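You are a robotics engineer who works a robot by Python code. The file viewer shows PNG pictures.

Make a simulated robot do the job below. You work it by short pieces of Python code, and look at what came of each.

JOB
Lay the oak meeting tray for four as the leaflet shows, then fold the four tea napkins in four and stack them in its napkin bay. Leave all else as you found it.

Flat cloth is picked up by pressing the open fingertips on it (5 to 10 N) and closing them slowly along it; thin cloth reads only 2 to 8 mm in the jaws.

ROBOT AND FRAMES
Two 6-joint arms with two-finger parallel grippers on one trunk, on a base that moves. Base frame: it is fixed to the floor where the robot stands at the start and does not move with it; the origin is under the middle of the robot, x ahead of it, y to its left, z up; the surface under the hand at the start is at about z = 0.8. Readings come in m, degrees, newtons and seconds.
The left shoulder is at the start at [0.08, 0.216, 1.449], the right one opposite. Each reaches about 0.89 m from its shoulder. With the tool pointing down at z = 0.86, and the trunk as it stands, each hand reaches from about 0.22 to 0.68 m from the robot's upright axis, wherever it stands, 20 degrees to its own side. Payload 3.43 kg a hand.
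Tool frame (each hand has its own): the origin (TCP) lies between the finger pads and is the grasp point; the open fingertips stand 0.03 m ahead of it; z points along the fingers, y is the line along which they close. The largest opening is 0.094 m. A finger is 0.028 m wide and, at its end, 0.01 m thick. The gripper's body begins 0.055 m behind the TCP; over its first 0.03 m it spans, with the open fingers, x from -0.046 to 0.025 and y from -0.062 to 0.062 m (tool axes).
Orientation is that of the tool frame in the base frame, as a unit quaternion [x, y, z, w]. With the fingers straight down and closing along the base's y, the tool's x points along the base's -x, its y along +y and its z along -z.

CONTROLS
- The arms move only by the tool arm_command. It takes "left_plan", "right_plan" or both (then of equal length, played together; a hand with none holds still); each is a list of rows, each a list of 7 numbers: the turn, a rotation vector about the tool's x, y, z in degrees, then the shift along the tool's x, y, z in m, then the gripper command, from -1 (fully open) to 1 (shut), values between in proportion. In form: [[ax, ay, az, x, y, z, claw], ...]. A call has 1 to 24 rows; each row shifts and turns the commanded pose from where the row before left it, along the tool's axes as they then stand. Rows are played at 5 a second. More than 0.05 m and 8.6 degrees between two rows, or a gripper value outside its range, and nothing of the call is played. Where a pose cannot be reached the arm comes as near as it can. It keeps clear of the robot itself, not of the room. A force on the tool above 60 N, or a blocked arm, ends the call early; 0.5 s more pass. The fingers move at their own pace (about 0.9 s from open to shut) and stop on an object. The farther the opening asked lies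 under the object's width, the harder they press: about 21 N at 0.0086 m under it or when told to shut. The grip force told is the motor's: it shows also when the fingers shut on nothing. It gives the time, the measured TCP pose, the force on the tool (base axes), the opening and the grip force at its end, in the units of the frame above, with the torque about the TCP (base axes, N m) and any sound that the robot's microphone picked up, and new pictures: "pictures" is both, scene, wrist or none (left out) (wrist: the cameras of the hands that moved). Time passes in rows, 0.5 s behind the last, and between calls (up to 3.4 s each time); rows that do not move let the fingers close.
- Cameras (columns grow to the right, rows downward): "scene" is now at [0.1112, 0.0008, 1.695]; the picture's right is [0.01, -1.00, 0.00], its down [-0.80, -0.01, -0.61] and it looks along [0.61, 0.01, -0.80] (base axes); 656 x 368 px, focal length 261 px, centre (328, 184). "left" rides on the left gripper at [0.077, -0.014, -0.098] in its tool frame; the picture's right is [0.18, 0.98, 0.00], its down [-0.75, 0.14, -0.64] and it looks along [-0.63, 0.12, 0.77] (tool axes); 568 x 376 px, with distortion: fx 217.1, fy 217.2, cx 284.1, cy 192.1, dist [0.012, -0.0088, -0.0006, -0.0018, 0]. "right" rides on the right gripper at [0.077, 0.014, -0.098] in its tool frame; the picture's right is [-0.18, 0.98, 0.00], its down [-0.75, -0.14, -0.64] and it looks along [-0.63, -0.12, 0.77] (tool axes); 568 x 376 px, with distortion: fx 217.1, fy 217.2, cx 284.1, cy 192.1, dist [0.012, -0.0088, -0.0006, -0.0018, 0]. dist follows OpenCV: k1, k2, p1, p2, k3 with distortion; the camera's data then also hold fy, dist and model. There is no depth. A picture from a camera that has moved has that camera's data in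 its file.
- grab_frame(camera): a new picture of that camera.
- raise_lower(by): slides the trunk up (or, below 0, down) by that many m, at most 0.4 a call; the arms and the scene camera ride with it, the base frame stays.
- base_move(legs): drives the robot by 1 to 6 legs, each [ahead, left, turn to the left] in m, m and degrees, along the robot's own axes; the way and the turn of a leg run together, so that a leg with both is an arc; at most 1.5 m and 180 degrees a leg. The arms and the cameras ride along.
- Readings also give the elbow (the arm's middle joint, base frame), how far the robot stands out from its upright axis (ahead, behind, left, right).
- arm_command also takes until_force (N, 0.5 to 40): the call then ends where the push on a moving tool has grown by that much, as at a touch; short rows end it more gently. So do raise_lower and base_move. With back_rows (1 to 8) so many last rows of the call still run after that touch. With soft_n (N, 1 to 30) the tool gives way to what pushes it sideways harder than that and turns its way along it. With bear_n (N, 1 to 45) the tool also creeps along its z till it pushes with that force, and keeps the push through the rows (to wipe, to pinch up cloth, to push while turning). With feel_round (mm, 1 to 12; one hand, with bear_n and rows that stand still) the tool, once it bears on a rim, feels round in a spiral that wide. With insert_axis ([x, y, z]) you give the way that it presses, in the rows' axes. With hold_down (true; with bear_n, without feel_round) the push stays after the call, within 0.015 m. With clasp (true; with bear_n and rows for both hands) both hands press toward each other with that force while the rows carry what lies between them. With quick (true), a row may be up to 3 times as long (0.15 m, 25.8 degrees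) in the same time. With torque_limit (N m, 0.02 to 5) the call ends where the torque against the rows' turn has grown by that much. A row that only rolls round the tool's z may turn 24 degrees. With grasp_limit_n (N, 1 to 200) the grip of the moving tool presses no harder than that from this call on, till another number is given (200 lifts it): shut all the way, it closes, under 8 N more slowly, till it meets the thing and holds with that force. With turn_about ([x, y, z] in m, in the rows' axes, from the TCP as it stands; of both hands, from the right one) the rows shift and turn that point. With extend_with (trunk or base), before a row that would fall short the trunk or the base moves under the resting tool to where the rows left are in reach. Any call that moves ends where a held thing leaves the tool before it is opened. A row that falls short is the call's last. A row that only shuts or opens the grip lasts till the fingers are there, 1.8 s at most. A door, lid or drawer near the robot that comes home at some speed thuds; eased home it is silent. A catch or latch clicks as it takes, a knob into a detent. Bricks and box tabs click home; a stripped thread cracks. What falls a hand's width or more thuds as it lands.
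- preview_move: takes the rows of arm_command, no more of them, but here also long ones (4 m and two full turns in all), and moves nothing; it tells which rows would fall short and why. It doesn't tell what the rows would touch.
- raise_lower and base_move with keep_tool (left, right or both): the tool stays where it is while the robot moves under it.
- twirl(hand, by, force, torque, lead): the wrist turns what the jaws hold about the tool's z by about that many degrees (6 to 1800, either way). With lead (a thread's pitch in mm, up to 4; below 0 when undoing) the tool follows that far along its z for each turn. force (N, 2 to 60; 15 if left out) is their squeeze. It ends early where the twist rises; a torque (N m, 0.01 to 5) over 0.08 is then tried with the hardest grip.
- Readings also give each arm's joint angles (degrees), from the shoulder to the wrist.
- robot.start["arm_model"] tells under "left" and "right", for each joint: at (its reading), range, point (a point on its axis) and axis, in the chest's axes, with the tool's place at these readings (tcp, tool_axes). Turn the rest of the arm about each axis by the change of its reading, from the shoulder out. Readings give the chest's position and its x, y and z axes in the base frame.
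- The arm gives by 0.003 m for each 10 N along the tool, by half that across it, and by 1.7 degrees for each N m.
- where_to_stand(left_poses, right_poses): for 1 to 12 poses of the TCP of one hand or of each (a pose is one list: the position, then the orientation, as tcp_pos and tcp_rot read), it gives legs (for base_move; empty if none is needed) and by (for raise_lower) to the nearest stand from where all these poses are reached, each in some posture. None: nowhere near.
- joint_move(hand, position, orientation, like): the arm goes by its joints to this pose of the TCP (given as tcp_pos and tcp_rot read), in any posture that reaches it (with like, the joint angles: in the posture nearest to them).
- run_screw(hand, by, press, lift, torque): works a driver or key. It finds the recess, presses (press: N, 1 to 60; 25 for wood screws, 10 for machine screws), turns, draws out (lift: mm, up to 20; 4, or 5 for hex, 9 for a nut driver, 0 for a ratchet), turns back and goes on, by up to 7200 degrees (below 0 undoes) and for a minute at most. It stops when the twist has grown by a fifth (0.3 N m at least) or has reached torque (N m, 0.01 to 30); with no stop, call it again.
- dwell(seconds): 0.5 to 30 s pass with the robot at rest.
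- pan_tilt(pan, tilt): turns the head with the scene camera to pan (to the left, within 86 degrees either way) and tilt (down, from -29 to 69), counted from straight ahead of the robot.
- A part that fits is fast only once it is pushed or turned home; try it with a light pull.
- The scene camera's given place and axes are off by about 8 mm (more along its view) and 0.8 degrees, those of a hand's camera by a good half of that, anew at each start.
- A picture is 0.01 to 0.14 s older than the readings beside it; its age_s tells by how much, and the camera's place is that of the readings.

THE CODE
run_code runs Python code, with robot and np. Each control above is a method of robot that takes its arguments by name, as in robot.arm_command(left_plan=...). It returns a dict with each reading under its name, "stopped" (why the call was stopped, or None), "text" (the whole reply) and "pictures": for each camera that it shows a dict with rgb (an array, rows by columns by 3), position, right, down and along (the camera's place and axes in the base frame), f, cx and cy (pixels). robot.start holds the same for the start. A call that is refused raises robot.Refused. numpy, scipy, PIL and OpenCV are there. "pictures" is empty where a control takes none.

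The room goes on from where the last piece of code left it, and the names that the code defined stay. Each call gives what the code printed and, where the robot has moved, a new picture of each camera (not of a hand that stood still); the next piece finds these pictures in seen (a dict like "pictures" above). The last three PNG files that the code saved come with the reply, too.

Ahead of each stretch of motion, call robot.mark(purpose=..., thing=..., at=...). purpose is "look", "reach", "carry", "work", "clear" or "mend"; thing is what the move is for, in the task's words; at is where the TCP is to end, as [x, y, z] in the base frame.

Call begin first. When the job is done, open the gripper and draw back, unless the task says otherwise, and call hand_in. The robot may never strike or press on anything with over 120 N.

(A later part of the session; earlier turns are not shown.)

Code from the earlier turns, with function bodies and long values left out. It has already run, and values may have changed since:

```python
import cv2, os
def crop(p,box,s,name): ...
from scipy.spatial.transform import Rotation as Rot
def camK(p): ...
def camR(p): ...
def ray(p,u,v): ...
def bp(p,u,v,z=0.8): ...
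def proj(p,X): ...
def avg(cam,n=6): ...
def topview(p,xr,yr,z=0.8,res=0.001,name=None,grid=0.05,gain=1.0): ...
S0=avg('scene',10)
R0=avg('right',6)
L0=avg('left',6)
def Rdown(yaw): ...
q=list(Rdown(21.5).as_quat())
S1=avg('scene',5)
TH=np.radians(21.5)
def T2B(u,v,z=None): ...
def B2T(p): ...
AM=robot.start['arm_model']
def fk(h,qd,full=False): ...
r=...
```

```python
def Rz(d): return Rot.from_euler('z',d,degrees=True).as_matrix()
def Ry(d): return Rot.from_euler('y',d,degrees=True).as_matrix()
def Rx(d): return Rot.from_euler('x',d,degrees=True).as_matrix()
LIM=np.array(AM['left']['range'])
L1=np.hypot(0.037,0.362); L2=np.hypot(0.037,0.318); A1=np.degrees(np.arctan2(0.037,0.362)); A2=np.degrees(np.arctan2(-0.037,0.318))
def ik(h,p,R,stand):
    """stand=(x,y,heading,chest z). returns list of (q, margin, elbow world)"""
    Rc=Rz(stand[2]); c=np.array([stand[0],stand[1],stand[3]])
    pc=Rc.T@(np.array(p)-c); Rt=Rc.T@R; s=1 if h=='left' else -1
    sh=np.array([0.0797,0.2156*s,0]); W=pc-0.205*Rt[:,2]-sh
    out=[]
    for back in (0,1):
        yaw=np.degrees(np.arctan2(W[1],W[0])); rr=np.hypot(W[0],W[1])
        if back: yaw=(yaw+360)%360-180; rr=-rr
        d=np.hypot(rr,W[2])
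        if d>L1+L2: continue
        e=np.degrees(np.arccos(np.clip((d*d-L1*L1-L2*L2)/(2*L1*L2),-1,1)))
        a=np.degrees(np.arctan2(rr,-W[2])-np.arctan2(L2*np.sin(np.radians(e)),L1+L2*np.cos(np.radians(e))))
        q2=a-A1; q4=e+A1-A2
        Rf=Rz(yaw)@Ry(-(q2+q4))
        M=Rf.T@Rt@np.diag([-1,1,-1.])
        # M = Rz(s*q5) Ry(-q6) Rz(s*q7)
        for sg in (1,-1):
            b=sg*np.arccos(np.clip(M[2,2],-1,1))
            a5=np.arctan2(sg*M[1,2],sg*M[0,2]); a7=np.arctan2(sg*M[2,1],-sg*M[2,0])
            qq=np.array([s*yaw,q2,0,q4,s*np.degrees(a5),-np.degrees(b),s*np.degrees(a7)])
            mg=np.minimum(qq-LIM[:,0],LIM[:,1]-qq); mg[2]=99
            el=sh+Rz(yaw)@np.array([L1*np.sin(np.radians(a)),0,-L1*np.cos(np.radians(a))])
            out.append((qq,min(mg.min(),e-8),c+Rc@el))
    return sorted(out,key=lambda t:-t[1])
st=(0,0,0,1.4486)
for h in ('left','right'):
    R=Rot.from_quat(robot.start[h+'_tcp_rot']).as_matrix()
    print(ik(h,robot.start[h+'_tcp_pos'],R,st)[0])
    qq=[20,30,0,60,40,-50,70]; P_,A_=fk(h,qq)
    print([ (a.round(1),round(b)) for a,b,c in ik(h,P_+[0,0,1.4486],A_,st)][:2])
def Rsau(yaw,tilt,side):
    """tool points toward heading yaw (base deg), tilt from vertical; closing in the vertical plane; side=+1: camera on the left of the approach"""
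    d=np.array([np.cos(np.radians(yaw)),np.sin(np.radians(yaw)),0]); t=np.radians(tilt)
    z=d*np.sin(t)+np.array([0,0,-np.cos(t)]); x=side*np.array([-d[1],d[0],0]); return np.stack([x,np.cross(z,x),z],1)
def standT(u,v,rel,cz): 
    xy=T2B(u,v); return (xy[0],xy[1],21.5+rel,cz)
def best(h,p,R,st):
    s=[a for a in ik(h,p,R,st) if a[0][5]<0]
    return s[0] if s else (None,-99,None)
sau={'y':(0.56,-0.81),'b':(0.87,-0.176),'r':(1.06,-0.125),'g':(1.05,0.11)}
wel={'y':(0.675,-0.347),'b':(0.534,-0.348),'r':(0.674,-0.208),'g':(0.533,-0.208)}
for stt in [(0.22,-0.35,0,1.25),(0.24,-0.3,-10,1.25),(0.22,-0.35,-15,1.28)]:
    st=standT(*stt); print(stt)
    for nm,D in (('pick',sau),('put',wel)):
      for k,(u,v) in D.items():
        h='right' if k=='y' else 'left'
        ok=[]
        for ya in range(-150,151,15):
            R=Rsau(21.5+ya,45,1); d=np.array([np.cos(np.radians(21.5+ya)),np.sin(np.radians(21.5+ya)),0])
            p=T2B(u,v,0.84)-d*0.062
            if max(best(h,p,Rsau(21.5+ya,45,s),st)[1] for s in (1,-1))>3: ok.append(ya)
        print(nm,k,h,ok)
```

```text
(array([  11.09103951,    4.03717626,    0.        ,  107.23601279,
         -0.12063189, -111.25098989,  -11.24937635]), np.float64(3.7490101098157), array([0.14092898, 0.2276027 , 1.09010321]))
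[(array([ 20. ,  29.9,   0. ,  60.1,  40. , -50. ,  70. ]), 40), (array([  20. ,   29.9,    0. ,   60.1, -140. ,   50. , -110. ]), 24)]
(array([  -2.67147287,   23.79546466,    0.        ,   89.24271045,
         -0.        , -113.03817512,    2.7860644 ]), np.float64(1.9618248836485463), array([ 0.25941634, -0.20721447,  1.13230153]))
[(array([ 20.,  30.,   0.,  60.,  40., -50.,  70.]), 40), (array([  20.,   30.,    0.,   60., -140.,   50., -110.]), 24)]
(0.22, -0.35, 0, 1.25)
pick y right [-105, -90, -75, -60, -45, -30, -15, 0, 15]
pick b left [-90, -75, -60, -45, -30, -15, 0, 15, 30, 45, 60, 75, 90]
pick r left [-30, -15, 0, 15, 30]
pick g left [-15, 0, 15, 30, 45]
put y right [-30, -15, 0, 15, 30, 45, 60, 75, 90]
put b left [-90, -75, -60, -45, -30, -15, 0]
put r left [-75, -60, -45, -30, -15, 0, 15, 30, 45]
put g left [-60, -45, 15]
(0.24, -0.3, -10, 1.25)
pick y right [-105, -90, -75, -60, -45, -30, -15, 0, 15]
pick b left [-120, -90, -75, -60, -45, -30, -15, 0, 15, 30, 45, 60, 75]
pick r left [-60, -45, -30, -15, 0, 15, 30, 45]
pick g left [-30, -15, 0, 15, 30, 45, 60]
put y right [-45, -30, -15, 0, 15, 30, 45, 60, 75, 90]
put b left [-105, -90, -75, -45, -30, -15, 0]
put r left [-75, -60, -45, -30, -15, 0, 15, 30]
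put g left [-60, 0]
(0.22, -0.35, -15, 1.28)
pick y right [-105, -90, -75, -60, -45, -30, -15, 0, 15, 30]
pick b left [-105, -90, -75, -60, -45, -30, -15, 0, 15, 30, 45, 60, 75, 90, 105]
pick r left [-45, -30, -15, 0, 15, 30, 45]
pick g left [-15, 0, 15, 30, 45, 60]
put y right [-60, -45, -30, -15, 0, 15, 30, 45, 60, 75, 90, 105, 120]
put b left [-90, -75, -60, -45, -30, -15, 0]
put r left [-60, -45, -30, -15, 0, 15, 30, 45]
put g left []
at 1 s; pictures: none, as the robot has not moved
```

```python
from scipy.spatial.transform import Slerp
ST={k:v for k,v in r.items()} if False else {}
def upd(r):
    for k,v in r.items():
        if k not in('pictures',): ST[k]=v
    return r
upd(robot.start)
GR={'left':-1.0,'right':-1.0}
def g_of(w): return float(np.clip(1-w/0.047,-1,1))
def pose(h): return np.array(ST[h+'_tcp_pos'],float),Rot.from_quat(ST[h+'_tcp_rot']).as_matrix()
def stand():
    c=ST['chest position']; return (c[0],c[1],ST['robot x, y, heading'][2],c[2])
def dense(start,wps,rad=0.04):
    """wps: list of (p,R,g); None keeps the last value. Corners are rounded."""
    P=[np.array(start[0],float)];Rs=[start[1]];G=[start[2]]
    for w in wps:
        P.append(P[-1] if w[0] is None else np.array(w[0],float)); Rs.append(Rs[-1] if w[1] is None else w[1]); G.append(G[-1] if len(w)<3 or w[2] is None else w[2])
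    n=len(P)-1; P=np.array(P); t=np.linspace(0,n,n*100+1)
    X=np.stack([np.interp(t,np.arange(n+1),P[:,i]) for i in range(3)],1)
    Ls=np.linalg.norm(np.diff(P,axis=0),axis=1)
    for i in range(1,n):
        if min(Ls[i-1],Ls[i])<1e-4: continue
        ri=rad[i-1] if hasattr(rad,'__len__') else rad
        if ri<=0: continue
        a=min(0.5,ri/Ls[i-1]); b=min(0.5,ri/Ls[i])
        A=P[i]+(P[i-1]-P[i])*a; B=P[i]+(P[i+1]-P[i])*b
        m=(t>=i-a)&(t<=i+b); s=np.interp(t[m],[i-a,i,i+b],[0,.5,1])[:,None]
        X[m]=(1-s)**2*A+2*s*(1-s)*P[i]+s*s*B
    RR=Slerp(np.arange(n+1),Rot.from_matrix(Rs))(t)
    return X,RR,np.interp(t,np.arange(n+1),G)
def cost(d,v,w):
    X,RR,G=d
    ds=np.linalg.norm(np.diff(X,axis=0),axis=1)/v; da=np.degrees((RR[:-1].inv()*RR[1:]).magnitude())/w
    return np.concatenate([[0],np.cumsum(np.maximum(np.maximum(ds,da),np.abs(np.diff(G))/0.6)+1e-9)])
def profile(N,ein,eout):
    w=np.ones(N)
    for i in range(min(ein,N)): w[i]=min(w[i],(i+1)/(ein+1))
    for i in range(min(eout,N)): w[N-1-i]=min(w[N-1-i],(i+1)/(eout+1))
    return w
def sample(d,c,w):
    X,RR,G=d; s=np.cumsum(w)/np.sum(w)*c[-1]; idx=np.interp(s,c,np.arange(len(c)))
    sl=Slerp(np.arange(len(c)),RR); idx=np.clip(idx,0,len(c)-1)
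    return [(np.array([np.interp(i,np.arange(len(c)),X[:,k]) for k in range(3)]),sl(i).as_matrix(),float(np.interp(i,np.arange(len(c)),G))) for i in idx]
def torows(p,R,seq):
    rows=[]
    for P,Q,g in seq:
        rows.append([float(a) for a in list(np.degrees(Rot.from_matrix(R.T@Q).as_rotvec()))+list(R.T@(P-p))+[np.clip(g,-1,1)]]); p,R=P,Q
    return rows
def plan(left=None,right=None,v=0.045,w=8.0,rad=0.04,ein=1,eout=2,starts=None):
    D={};C={}
    for h,wp in (('left',left),('right',right)):
        if wp is not None:
            s=starts[h] if starts and h in starts else pose(h)+(GR[h],)
            D[h]=dense(s,wp,rad); C[h]=cost(D[h],v,w)
    tot=max(c[-1] for c in C.values()); N=1
    while profile(N,ein,eout).sum()<tot: N+=1
    return {h:sample(D[h],C[h],profile(N,ein,eout)) for h in D}
def check(seqs,st=None,verbose=True):
    st=st or stand(); ok=True
    for h,seq in seqs.items():
        B=[best(h,p,R,st) for p,R,g in seq]; mg=[b[1] for b in B]
        Q=np.array([b[0] for b in B if b[0] is not None])
        if verbose:
            print(h,'rows',len(seq),'min margin %.1f at %d'%(min(mg),int(np.argmin(mg))),'end q',None if B[-1][0] is None else B[-1][0].round(0),
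              'max dq',np.abs(np.diff(Q,axis=0)).max().round(0) if len(Q)>1 else None,'elbow z min',round(min(b[2][2] for b in B if b[2] is not None),3) if len(Q) else None)
        ok&=min(mg)>0
    return ok
def brief(r,hs=('left','right')):
    for h in hs:
        p,R=pose(h)
        print(h,'T',B2T(p).round(4),'F',ST[h+'_force'],'w',ST[h+'_gripper_width'],'gf',ST[h+'_finger_force'],'q',ST[h+'_joint angles'])
    ex=[l for l in r['text'].split('\n') if not any(l.startswith(k) for k in ('left_','right_','trunk','robot x','stands','chest','head','time_s'))]
    print('t',ST['time_s'],'stopped:',r['stopped'],'chest z',ST['chest position'][2],ex)
def run(seqs,quiet=False,**kw):
    N=len(next(iter(seqs.values()))); i=0; cur={h:pose(h) for h in seqs}
    nchunk=int(np.ceil(N/24)); sz=int(np.ceil(N/nchunk))
    while i<N:
        a={}
        for h,s in seqs.items():
            a[h+'_plan']=torows(*cur[h],s[i:i+sz]); cur[h]=s[min(i+sz,N)-1][:2]
        r=upd(robot.arm_command(**a,**kw))
        for h,s in seqs.items(): GR[h]=s[min(i+sz,N)-1][2]
        i+=sz
        if r['stopped']: break
    if not quiet: brief(r,tuple(seqs))
    return r
def go(left=None,right=None,v=0.045,w=8.0,rad=0.04,ein=1,eout=2,force=False,**kw):
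    s=plan(left,right,v,w,rad,ein,eout)
    if not check(s) and not force: raise RuntimeError('out of reach')
    return run(s,**kw)
for sd in (1,-1):
    print(sd,best('right',[0.33,-0.38,1.12],Rsau(-30,45,sd),stand())[:2],best('left',[0.50,0.22,1.10],Rsau(-10,45,sd),stand())[:2])
    check(plan(left=[([0.50,0.22,1.10],Rsau(-10,45,sd),-1)],right=[([0.33,-0.38,1.12],Rsau(-30,45,sd),-1)]))
```

```text
1 (array([ 36.4474015 , -25.64323018,   0.        , 151.99960786,
         4.60408785, -81.56505115,  84.7545819 ]), np.float64(-4.999607862088055)) (array([   6.08825527,   -5.57453065,    0.        ,  132.24557985,
         11.38743467,  -82.95527258, -102.94176649]), np.float64(14.754420152868505))
left rows 18 min margin 4.3 at 0 end q [   6.   -6.    0.  132.   11.  -83. -103.] max dq 7.0 elbow z min 1.085
right rows 18 min margin -5.0 at 17 end q [ 36. -26.   0. 152.   5. -82.  85.] max dq 6.0 elbow z min 1.085
-1 (array([ 36.4474015 , -25.64323018,   0.        , 151.99960786,
         4.60408785, -81.56505115, -95.2454181 ]), np.float64(-4.999607862088055)) (array([  6.08825527,  -5.57453065,   0.        , 132.24557985,
        11.38743467, -82.95527258,  77.05823351]), np.float64(14.754420152868505))
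left rows 13 min margin 3.7 at 0 end q [  6.  -6.   0. 132.  11. -83.  77.] max dq 8.0 elbow z min 1.085
right rows 13 min margin -5.0 at 12 end q [ 36. -26.   0. 152.   5. -82. -95.] max dq 11.0 elbow z min 1.085
at 1 s; pictures: none, as the robot has not moved
```

```python
robot.mark(purpose="reach",thing="saucers",at=[0.45,-0.42,1.14])
go(left=[([0.50,0.24,1.14],Rsau(-5,45,-1),g_of(0.04))],right=[([0.45,-0.42,1.14],Rsau(-35,45,1),g_of(0.04))]);
r=upd(robot.pan_tilt(pan=0,tilt=52))
S2=avg('scene',8)
crop(S2,(300,60,520,240),6,'a.png')
```

```text
left rows 18 min margin 3.4 at 1 end q [  8.  -2.   0. 137.   9. -91.  81.] max dq 6.0 elbow z min 1.086
right rows 18 min margin 2.1 at 0 end q [ 26.  -1.   0. 136.  -7. -90.  97.] max dq 6.0 elbow z min 1.086
left T [0.5532 0.04   1.1403] F [1.0, 2.5, -2.6] w 0.0401 gf 0.0 q [7.8, -1.4, 0.0, 136.7, 9.1, -90.9, 81.1]
right T [ 0.264  -0.5556  1.1407] F [0.5, 1.0, -0.5] w 0.0401 gf 0.2 q [26.0, -1.2, 0.0, 136.6, -6.2, -90.9, 96.1]
t 5.0 stopped: None chest z 1.4486 ["left joints allow a turn about the tool's z of: [250.0, -90.0]", "right joints allow a turn about the tool's z of: [70.0, -260.0]"]
at 6 s; pictures: scene, right, left, a.png
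```

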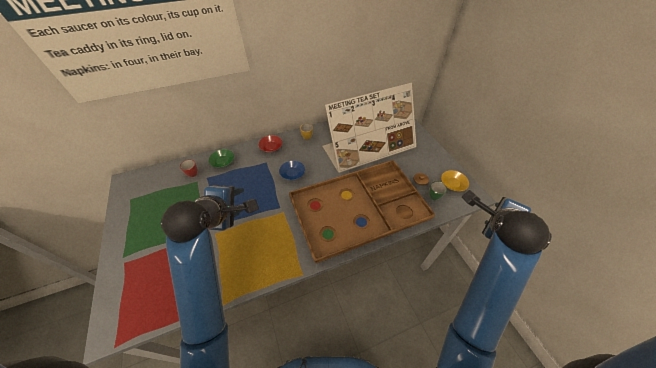

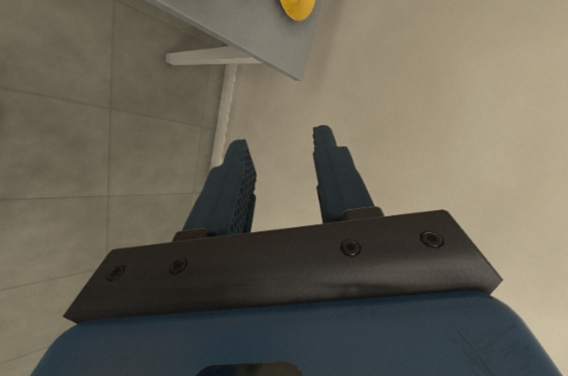

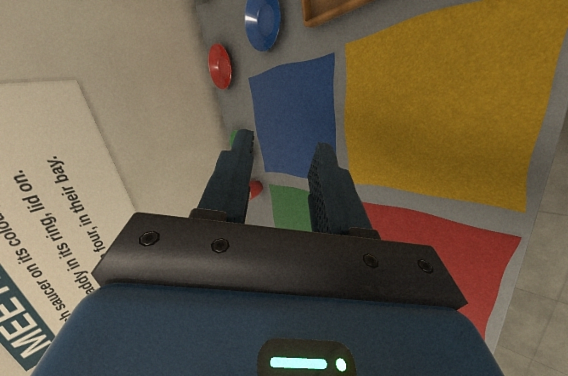

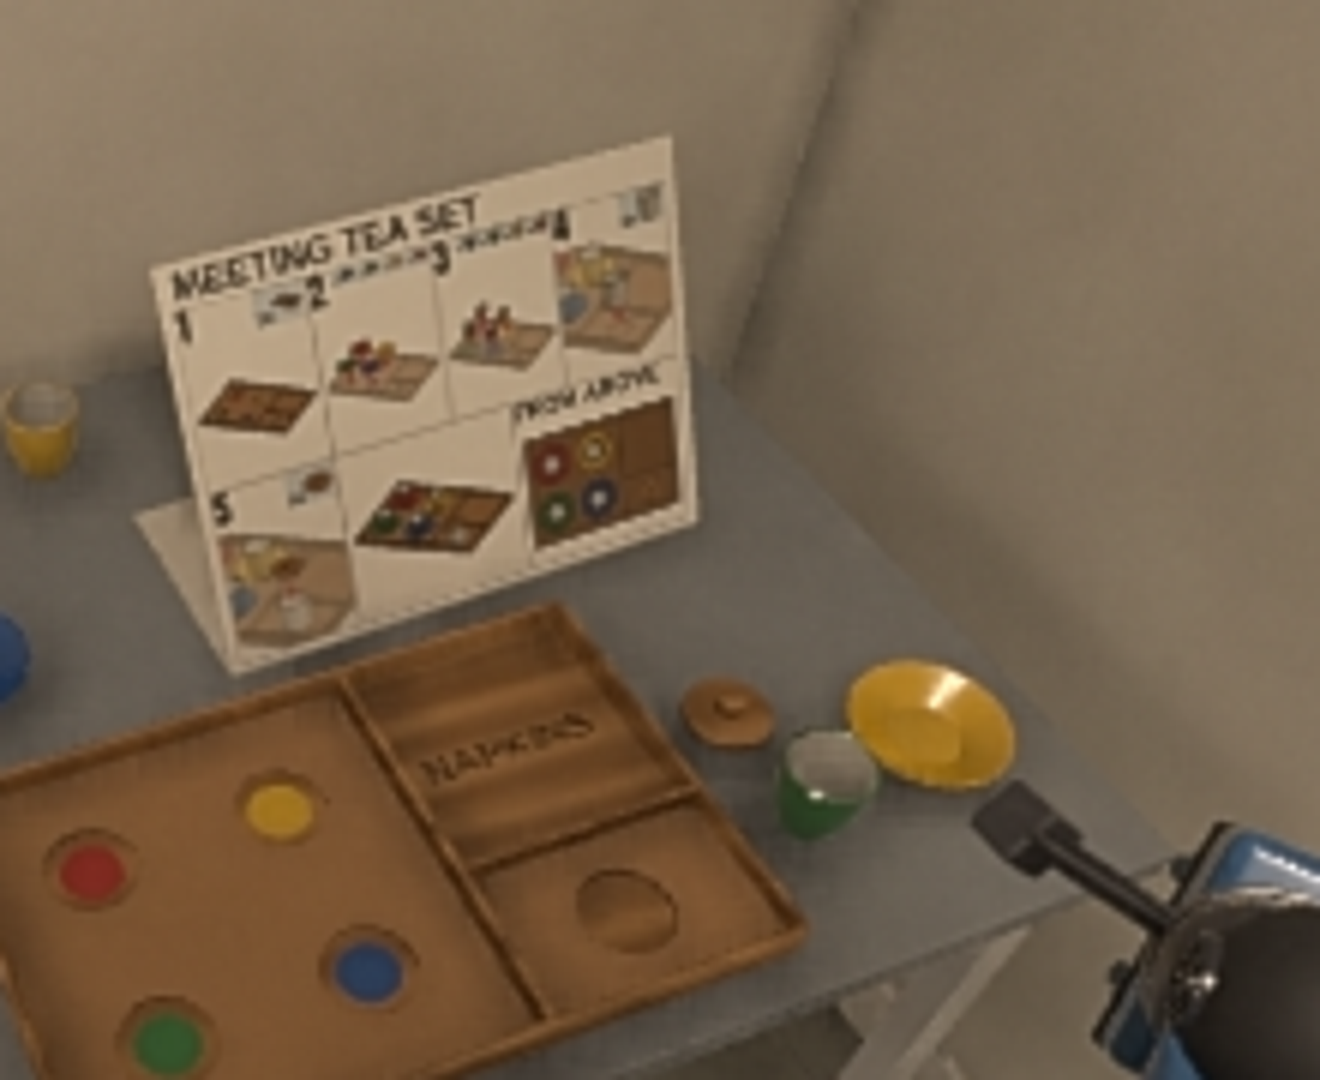

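```python
robot.mark(purpose="look",thing="tea caddy and blue cup",at=[0.50,0.24,1.14])
r=upd(robot.pan_tilt(pan=70,tilt=38))
S3=avg('scene',4)
crop(S3,(0,0,656,368),2.2,'a.png')
```

```text
at 8 s; pictures: scene, a.png
```

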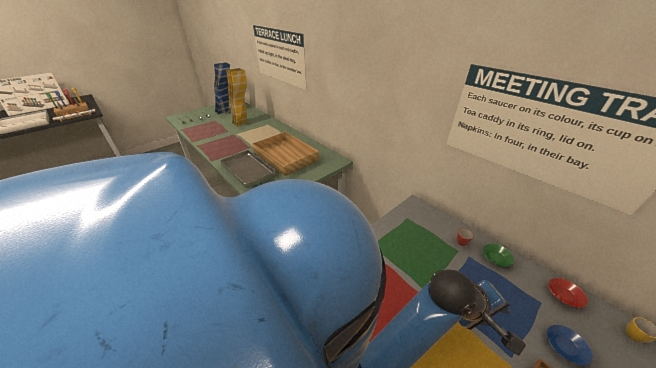

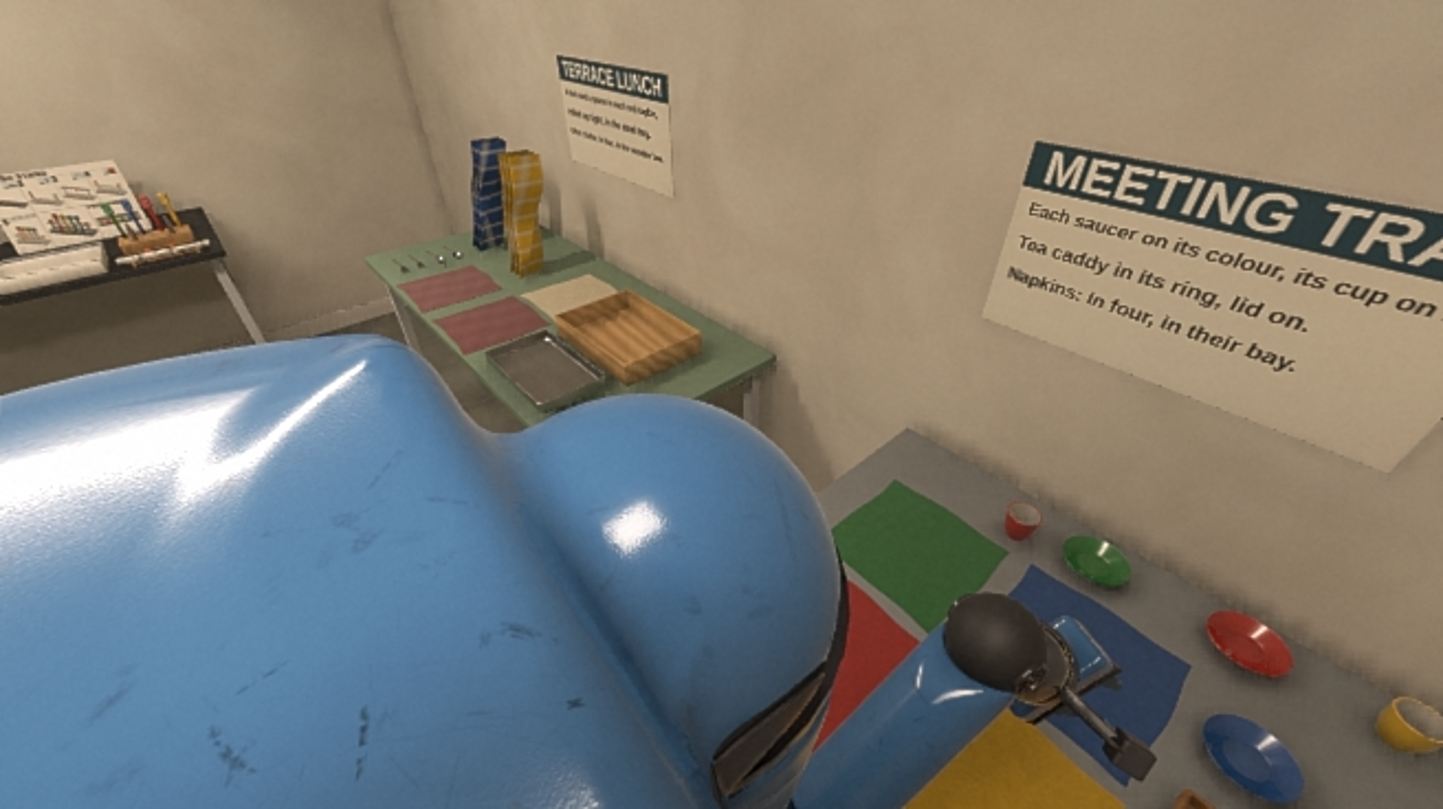

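```python
def c2(u,v,box=(300,60),s=6): return (box[0]+u/s-0.5,box[1]+v/s-0.5)
bl=B2T(bp(S2,*c2(233,674))); br=B2T(bp(S2,*c2(697,523))); fl=B2T(bp(S2,*c2(133,518)))
print(bl,br,fl)
for z in (0.98,1.0,1.02,1.04,1.06):
    print(z,B2T(bp(S2,*c2(151,268),z)).round(3),B2T(bp(S2,*c2(670,136),z)).round(3))
for n,uv in dict(lid=(728,712),gcup=(812,815),ysau=(922,735),ring=(627,911),bay_fl=(345,680),bay_fr=(555,605),bay_nr=(700,795),bay_nl=(470,872),tray_nr=(805,930)).items(): print(n,B2T(bp(S2,*c2(*uv),0.815)).round(3))
```

```text
[ 0.80192189 -0.36692232  0.8       ] [ 0.81222681 -0.78305784  0.8       ] [ 0.98709001 -0.35633036  0.8       ]
0.98 [ 1.06  -0.402  0.98 ] [ 1.072 -0.871  0.98 ]
1.0 [ 1.033 -0.392  1.   ] [ 1.045 -0.848  1.   ]
1.02 [ 1.007 -0.382  1.02 ] [ 1.018 -0.825  1.02 ]
1.04 [ 0.98  -0.372  1.04 ] [ 0.991 -0.802  1.04 ]
1.06 [ 0.953 -0.362  1.06 ] [ 0.964 -0.778  1.06 ]
lid [ 0.625 -0.682  0.815]
gcup [ 0.525 -0.683  0.815]
ysau [ 0.555 -0.799  0.815]
ring [ 0.505 -0.523  0.815]
bay_fl [ 0.754 -0.436  0.815]
bay_fr [ 0.764 -0.619  0.815]
bay_nr [ 0.568 -0.621  0.815]
bay_nl [ 0.57  -0.441  0.815]
tray_nr [ 0.45  -0.624  0.815]
at 8 s; pictures: none, as the robot has not moved
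```

```python
def leg_to(u,v,rel):
    x,y,hd=ST['robot x, y, heading']; tgt=T2B(u,v); th=np.radians(21.5+rel-hd)
    d=Rz(hd)[:2,:2].T@(tgt-np.array([x,y]))
    if abs(th)>1e-3:
        V=np.array([[np.sin(th),-(1-np.cos(th))],[1-np.cos(th),np.sin(th)]])/th; d=np.linalg.solve(V,d)
    return [float(d[0]),float(d[1]),float(np.degrees(th))]
def where():
    x,y,hd=ST['robot x, y, heading']; print('robot T',B2T([x,y]).round(3),'rel',round(hd-21.5,1),'chest',ST['chest position'],'out',ST['stands out'])
r=upd(robot.pan_tilt(pan=0,tilt=56))
robot.mark(purpose="reach",thing="saucers",at=list(T2B(0.74,-0.14,1.14)))
lg=leg_to(0.22,-0.33,-4); print(lg)
r=upd(robot.base_move(legs=[lg])); brief(r); where()
S4=avg('scene',8)
crop(S4,(0,0,656,368),2.5,'a.png')
```

```text
[0.29116642325078634, -0.27569539239484964, 17.5]
left T [ 0.7365 -0.127   1.1401] F [0.9, -2.2, -0.2] w 0.0401 gf 0.0 q [7.8, -1.4, 0.0, 136.7, 9.2, -91.0, 81.0]
right T [ 0.6413 -0.7823  1.1399] F [-0.3, 0.0, 1.6] w 0.0401 gf 0.1 q [25.9, -1.2, 0.0, 136.6, -6.2, -90.9, 96.0]
t 13.3 stopped: None chest z 1.4486 []
robot T [ 0.219 -0.331] rel -3.7 chest [0.3283, -0.2281, 1.4486] out [0.54, 0.4, 0.33, 0.46]
at 13 s; pictures: scene, right, left, a.png
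```

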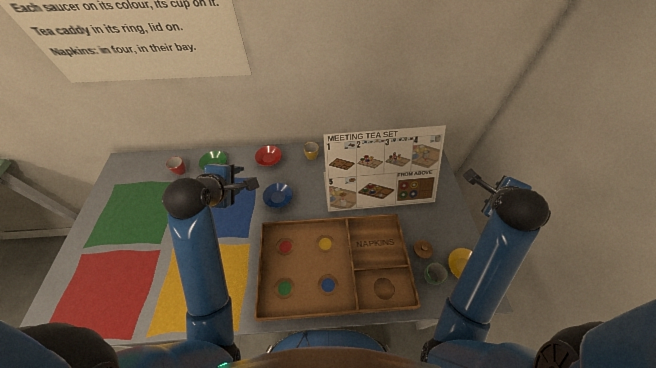

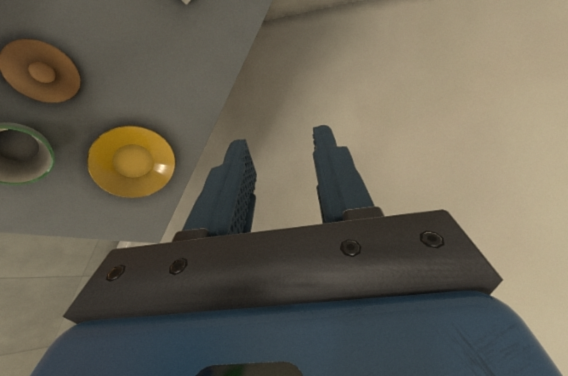

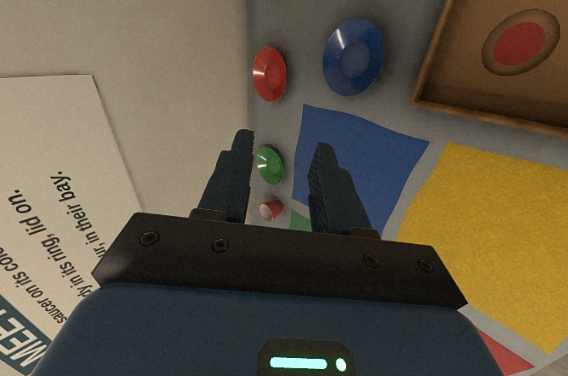

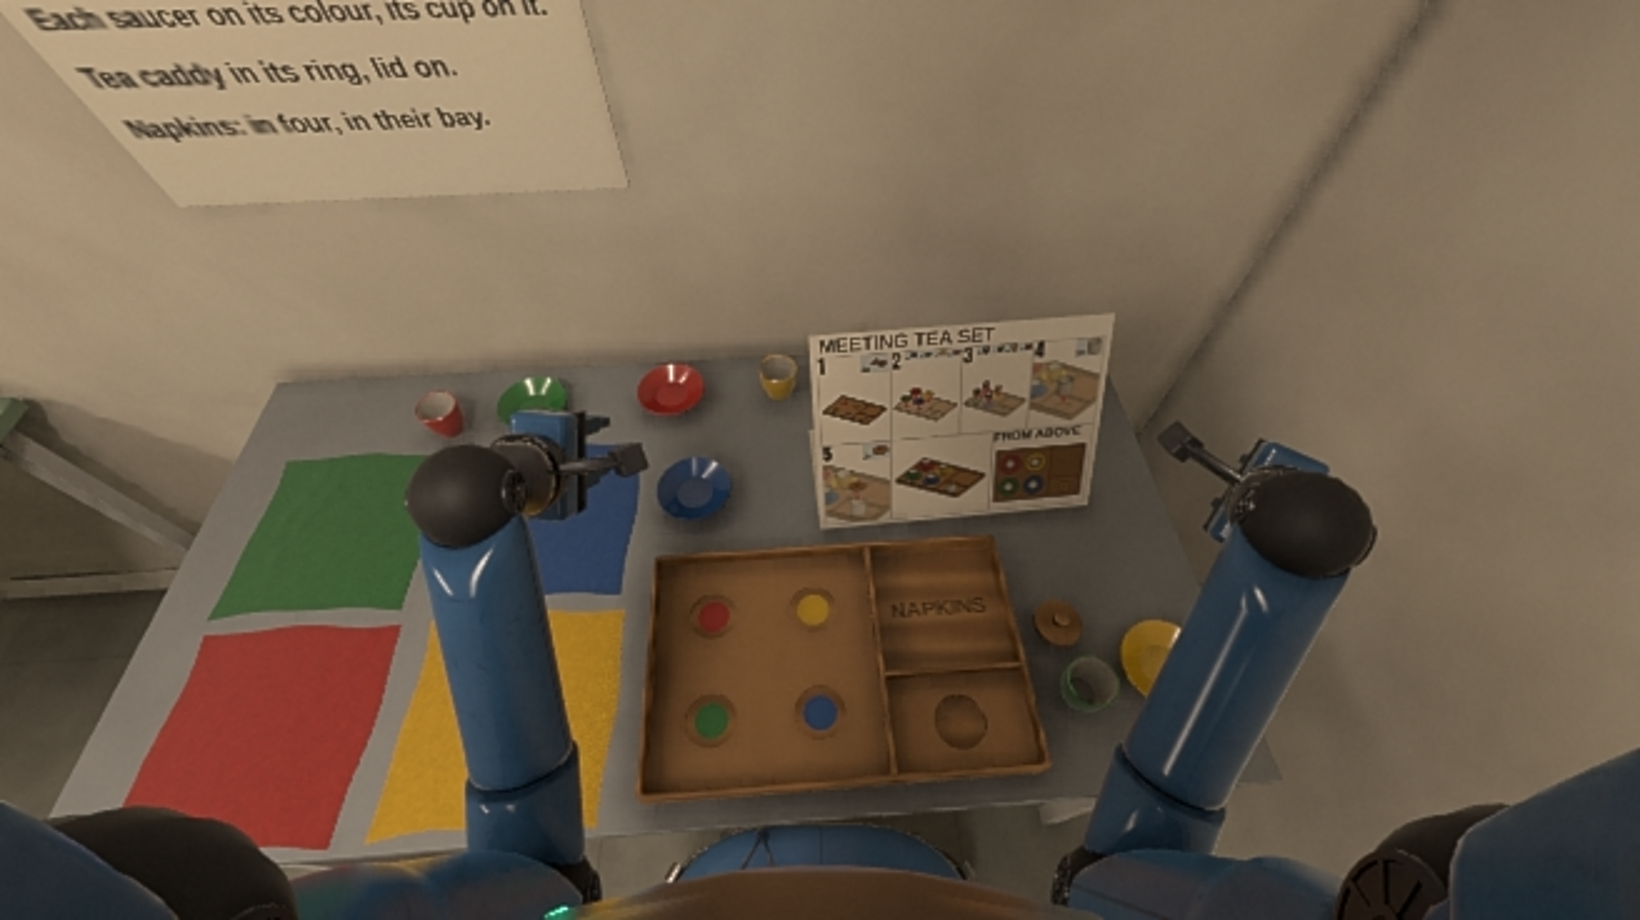

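```python
L4=avg('left',8); R4=avg('right',8)
crop(L4,(235,0,568,230),4.5,'a.png')
crop(R4,(0,20,200,220),6,'b.png')
crop(S4,(315,115,455,220),9,'c.png')
```

```text
at 13 s; pictures: a.png, b.png, c.png
```

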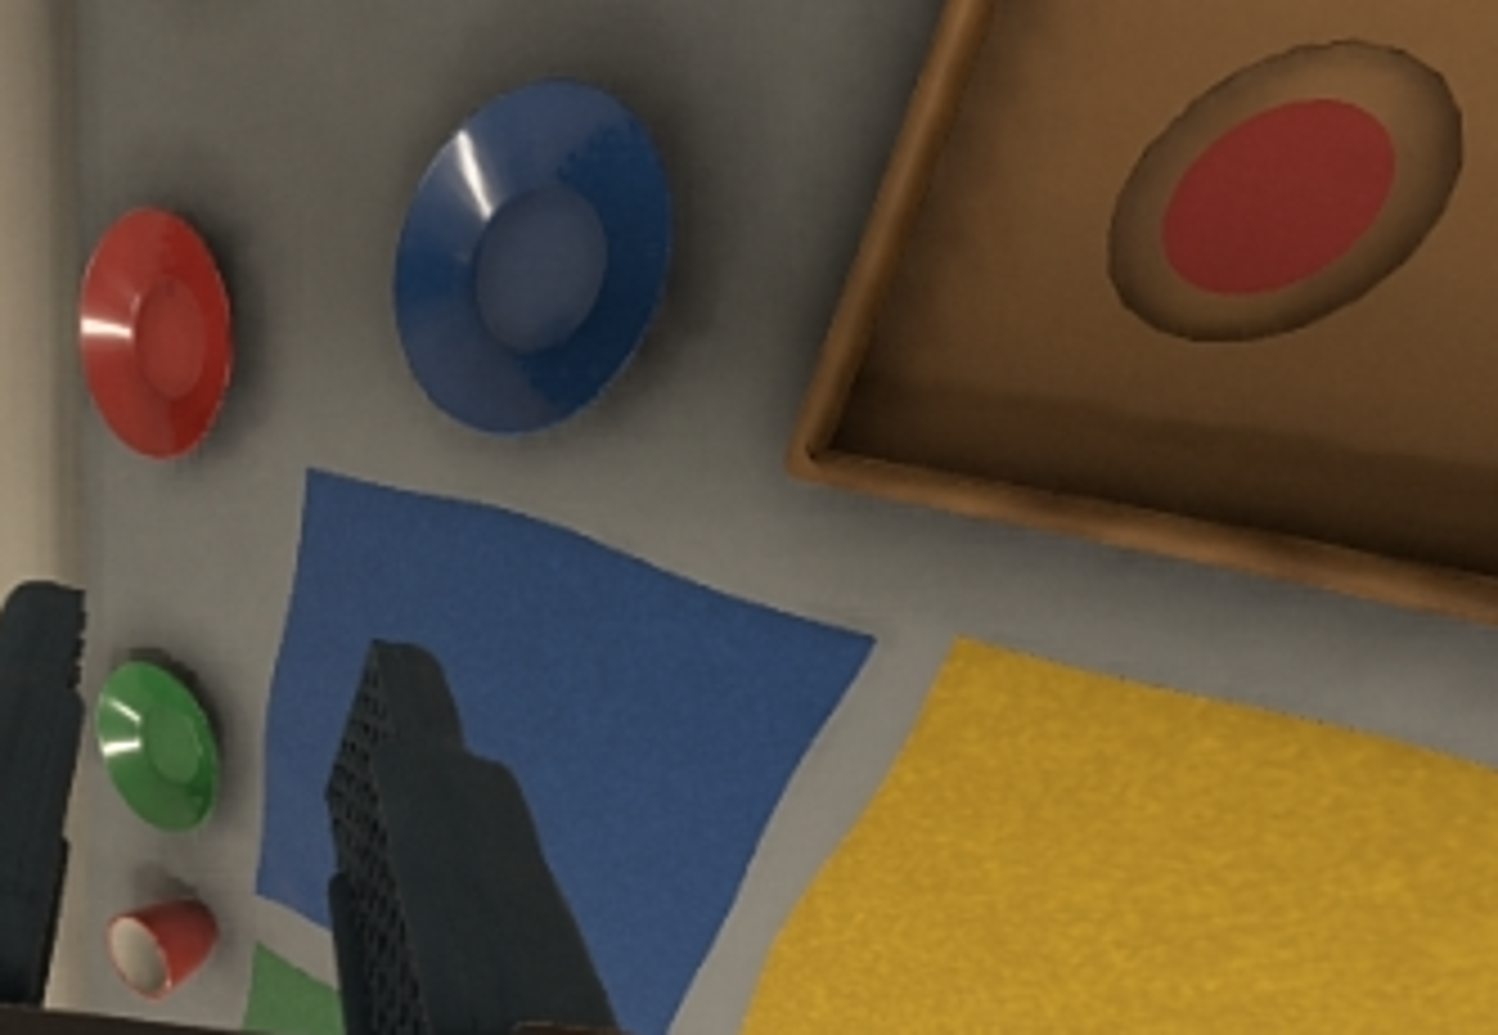

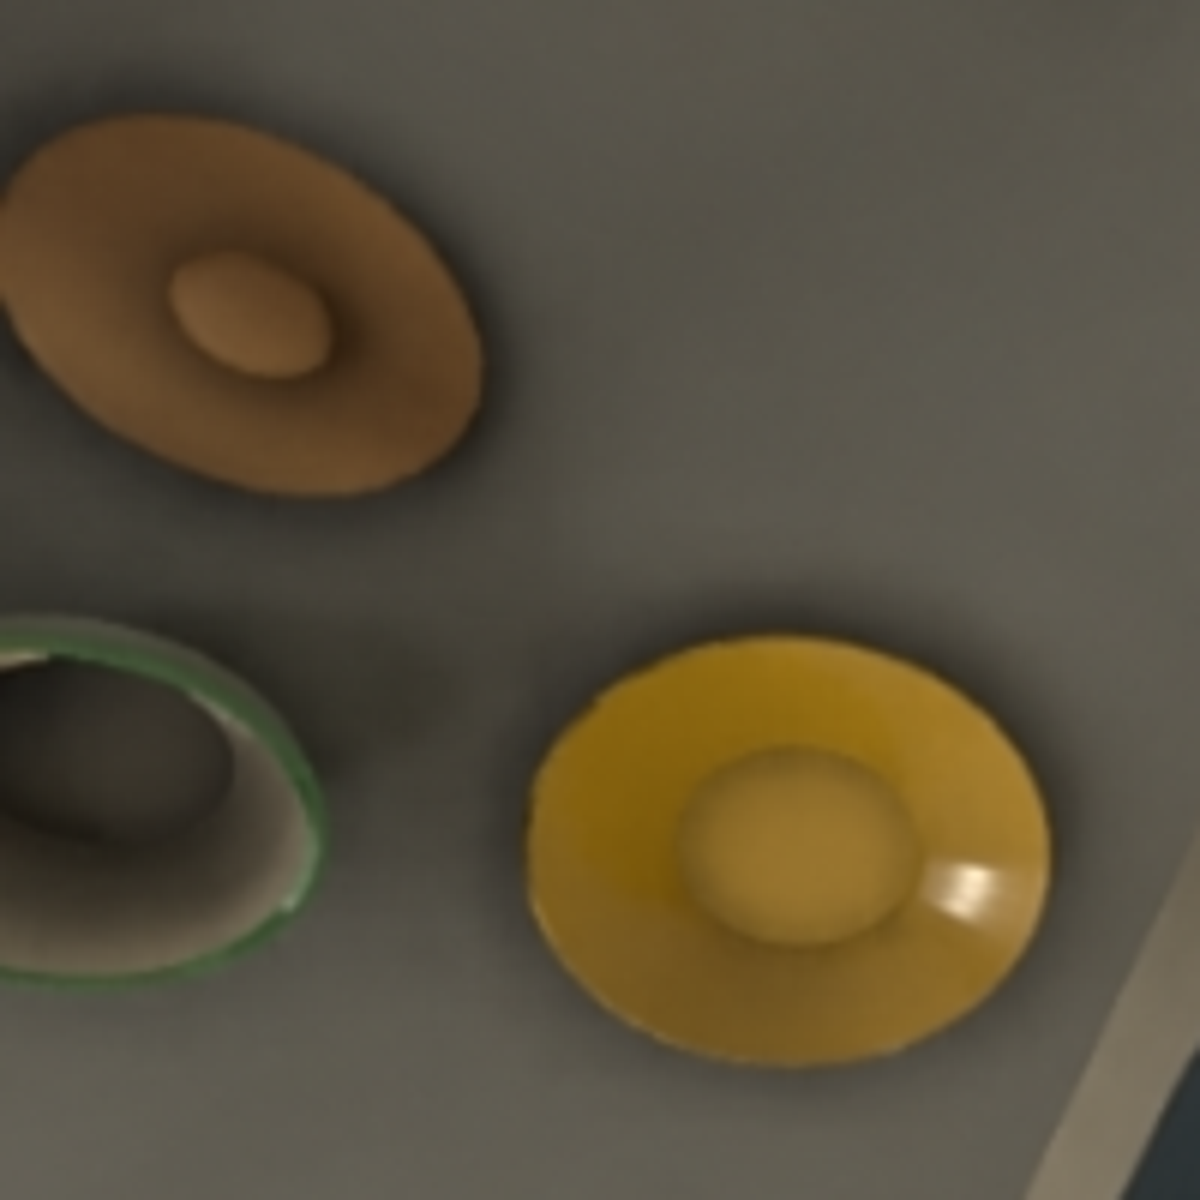

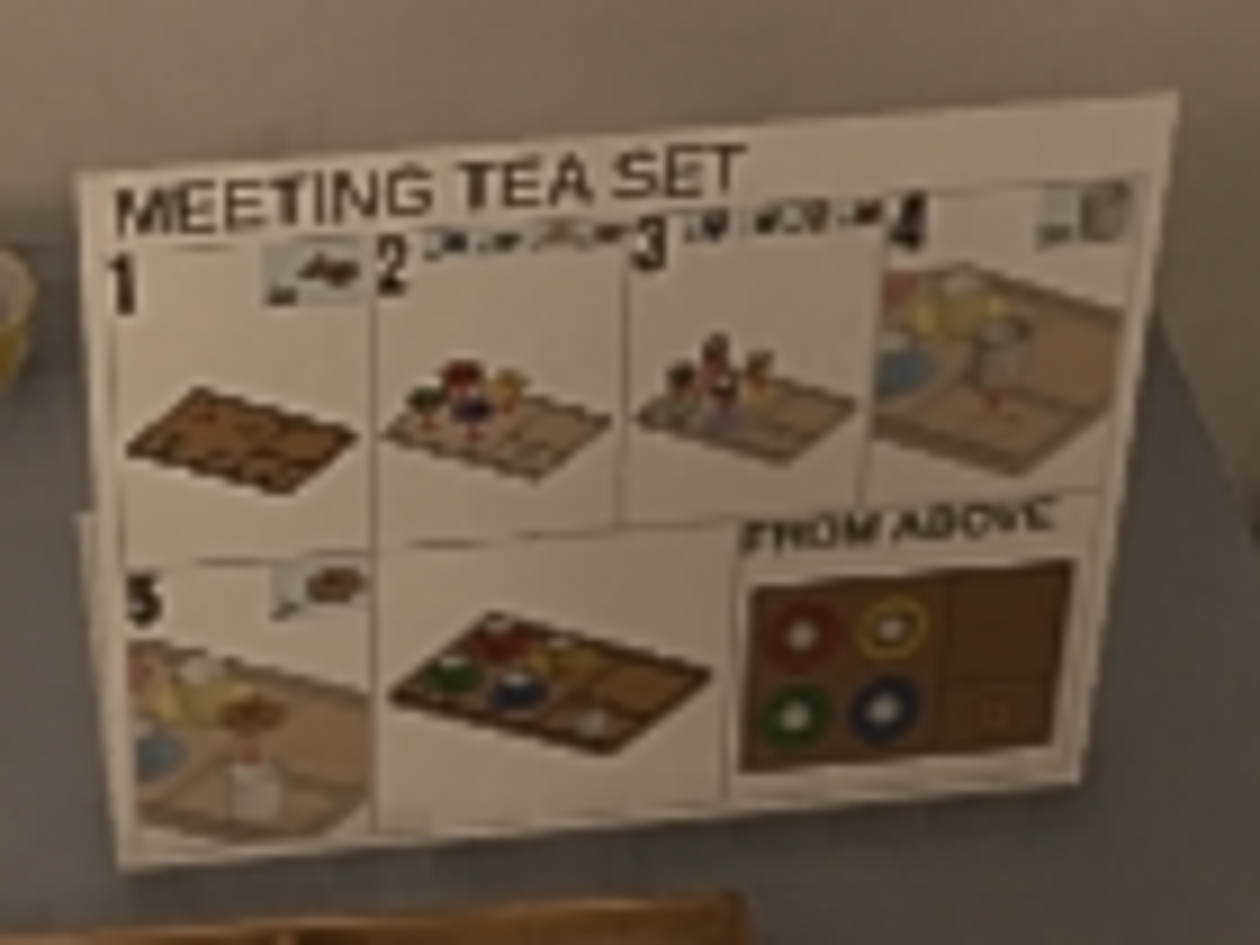

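```python
from scipy.optimize import least_squares
from scipy.ndimage import map_coordinates, gaussian_filter
CAL={c:np.zeros(6) for c in ('scene','left','right')}
def cal(p,c=None,x=None):
    c=c or p['cam']; x=CAL[c] if x is None else x
    q=dict(p); M=camR(p); q['position']=np.array(p['position'])+M.T@x[:3]
    M2=Rot.from_rotvec(x[3:]).as_matrix()@M; q['right'],q['down'],q['along']=M2; return q
IM={}
for n,p,c in (('S0',S0,'scene'),('S1',S1,'scene'),('S2',S2,'scene'),('S4',S4,'scene'),('L0',L0,'left'),('L4',L4,'left'),('R0',R0,'right'),('R4',R4,'right')):
    p['cam']=c; IM[n]=p
def snap(cam,name,n=5):
    p=avg(cam,n); p['cam']=cam; IM[name]=p; return p
def bpn(p,uv,z):
    d=np.array(p['dist'],float) if 'dist' in p else np.zeros(5)
    xy=cv2.undistortPoints(np.array(uv,float).reshape(-1,1,2),camK(p),d)[:,0]
    r=np.c_[xy,np.ones(len(xy))]@camR(p); o=np.array(p['position']); return o+r*((z-o[2])/r[:,2])[:,None]
def circ(c,r,n=48):
    a=np.linspace(0,2*np.pi,n,endpoint=False); return np.c_[c[0]+r*np.cos(a),c[1]+r*np.sin(a),np.full(n,c[2])]
def edges(p,uv,k=3,thr=3,score=None):
    im=p['rgb'].astype(float)
    if score is not None: im=score(im)[...,None]
    t=np.roll(uv,-1,0)-np.roll(uv,1,0); nn=np.c_[t[:,1],-t[:,0]]; nn/=np.linalg.norm(nn,axis=1)[:,None]
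    nn*=np.sign(((uv-uv.mean(0))*nn).sum(1))[:,None]
    s=np.arange(-k,k+.01,0.1); out=[]
    for a,b in zip(uv,nn):
        if not(3<a[0]<im.shape[1]-4 and 3<a[1]<im.shape[0]-4): continue
        xy=a+s[:,None]*b
        pr=np.stack([map_coordinates(im[...,j],[xy[:,1],xy[:,0]],order=1,mode='nearest') for j in range(im.shape[2])],1)
        pr=gaussian_filter(pr,(5,0),mode='nearest'); g=np.gradient(pr,axis=0)*10
        g=np.linalg.norm(g,axis=1) if score is None else -g[:,0]
        i=int(np.argmax(g))
        if 2<i<len(s)-3 and g[i]>thr: out.append(xy[i])
    return np.array(out)
SC={'r':lambda m:m[...,0]-m[...,1],'g':lambda m:m[...,1]-m[...,0],'b':lambda m:m[...,2]-m[...,0],'y':lambda m:m[...,1]-m[...,2]}
def fitc(p,uv,z,c0,r0):
    X=bpn(p,uv,z)
    f=least_squares(lambda a:np.hypot(X[:,0]-a[0],X[:,1]-a[1])-a[2],[c0[0],c0[1],r0],loss='soft_l1',f_scale=0.0007)
    return f.x,np.abs(f.fun)
def track(name,seed,z,r,score=None,ks=(5,3,2),thr=3):
    p=cal(IM[name]); c=bp(p,*seed,z) if len(seed)==2 else np.array(seed); a=[c[0],c[1],r]
    for k in ks:
        uv=edges(p,proj(p,circ([a[0],a[1],z],a[2])),k,thr,score); a,e=fitc(p,uv,z,a,a[2])
    keep=e<max(2.5*np.median(e),0.0006)
    return a,uv[keep]
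OBS=[]  # (image, circle name, uv)
dots={'S0':dict(r=(317,202),y=(348,192),g=(329,231),b=(362,219)),'S1':dict(r=(314,120),y=(347,109),g=(327,149),b=(361,137)),
 'S2':dict(r=(315,205),y=(346,195),g=(327,234),b=(361,222)),'S4':dict(r=(285,246),y=(325,243),g=(284,288),b=(328,285)),
 'R0':dict(r=(451,149),g=(438,62),b=(333,122)),'L0':dict(g=(55,158),y=(55,235)),'L4':dict(r=(519,43))}
for n,D in dots.items():
    for k,s in D.items():
        a,uv=track(n,s,0.808,0.021,SC[k]); OBS.append((n,'dot_'+k,uv)); print(n,k,B2T(a).round(4),len(uv))
saus={'S0':dict(r=(272,140),g=(223,154),b=(294,167),y=(457,179)),'S1':dict(r=(264,52),g=(212,69),b=(289,82),y=(462,94)),
 'S2':dict(r=(270,143),g=(221,158),b=(291,170),y=(455,181)),'S4':dict(r=(268,156),b=(277,195)),'L4':dict(r=(269,73),b=(353,56),g=(270,165)),'R4':dict(y=(131,161))}
for n,D in saus.items():
    for k,s in D.items():
        a,uv=track(n,s,0.828,0.056,SC[k]); OBS.append((n,'sau_'+k,uv)); print(n,k,B2T(a).round(4),len(uv))
```

```text
S0 r [ 0.6675 -0.2061  0.0211] 44
S0 y [ 0.6685 -0.3452  0.0212] 46
S0 g [ 0.5284 -0.2069  0.0206] 48
S0 b [ 0.5292 -0.3462  0.021 ] 48
S1 r [ 0.6698 -0.2061  0.0207] 48
S1 y [ 0.6697 -0.3453  0.0215] 46
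S1 g [ 0.5306 -0.2069  0.0209] 46
S1 b [ 0.5314 -0.3463  0.021 ] 46
S2 r [ 0.6676 -0.2065  0.0211] 48
S2 y [ 0.6685 -0.3451  0.0213] 47
S2 g [ 0.5286 -0.2069  0.0208] 48
S2 b [ 0.5293 -0.3464  0.0212] 46
S4 r [ 0.6672 -0.2112  0.0211] 48
S4 y [ 0.6681 -0.351   0.0216] 47
S4 g [ 0.5282 -0.2115  0.0212] 46
S4 b [ 0.5286 -0.3516  0.0215] 48
R0 r [ 0.6762 -0.2119  0.022 ] 46
R0 g [ 0.5346 -0.212   0.0219] 48
R0 b [ 0.5341 -0.3526  0.0219] 48
L0 g [ 0.534  -0.2121  0.0216] 48
L0 y [ 0.6726 -0.35    0.0217] 47
L4 r [ 0.6838 -0.2182  0.0217] 48
S0 r [ 1.0707 -0.1219  0.0566] 45
S0 g [1.0584 0.1101 0.0561] 46
S0 b [ 0.8684 -0.1703  0.0564] 44
S0 y [ 0.5555 -0.8014  0.0564] 44
S1 r [ 1.0722 -0.1222  0.0566] 44
S1 g [1.06   0.111  0.0567] 42
S1 b [ 0.8701 -0.1704  0.0563] 42
S1 y [ 0.5569 -0.8009  0.0565] 42
S2 r [ 1.0708 -0.1218  0.0566] 43
S2 g [1.0575 0.1105 0.0563] 40
S2 b [ 0.8684 -0.1707  0.0563] 41
S2 y [ 0.5554 -0.801   0.0566] 42
S4 r [ 1.0739 -0.1297  0.0567] 45
S4 b [ 0.8706 -0.1779  0.0566] 45
L4 r [ 1.0938 -0.1373  0.0574] 39
L4 b [ 0.8882 -0.1846  0.057 ] 44
L4 g [1.08   0.0945 0.0569] 45
R4 y [ 0.5716 -0.8078  0.057 ] 48
at 13 s; pictures: none, as the robot has not moved
```

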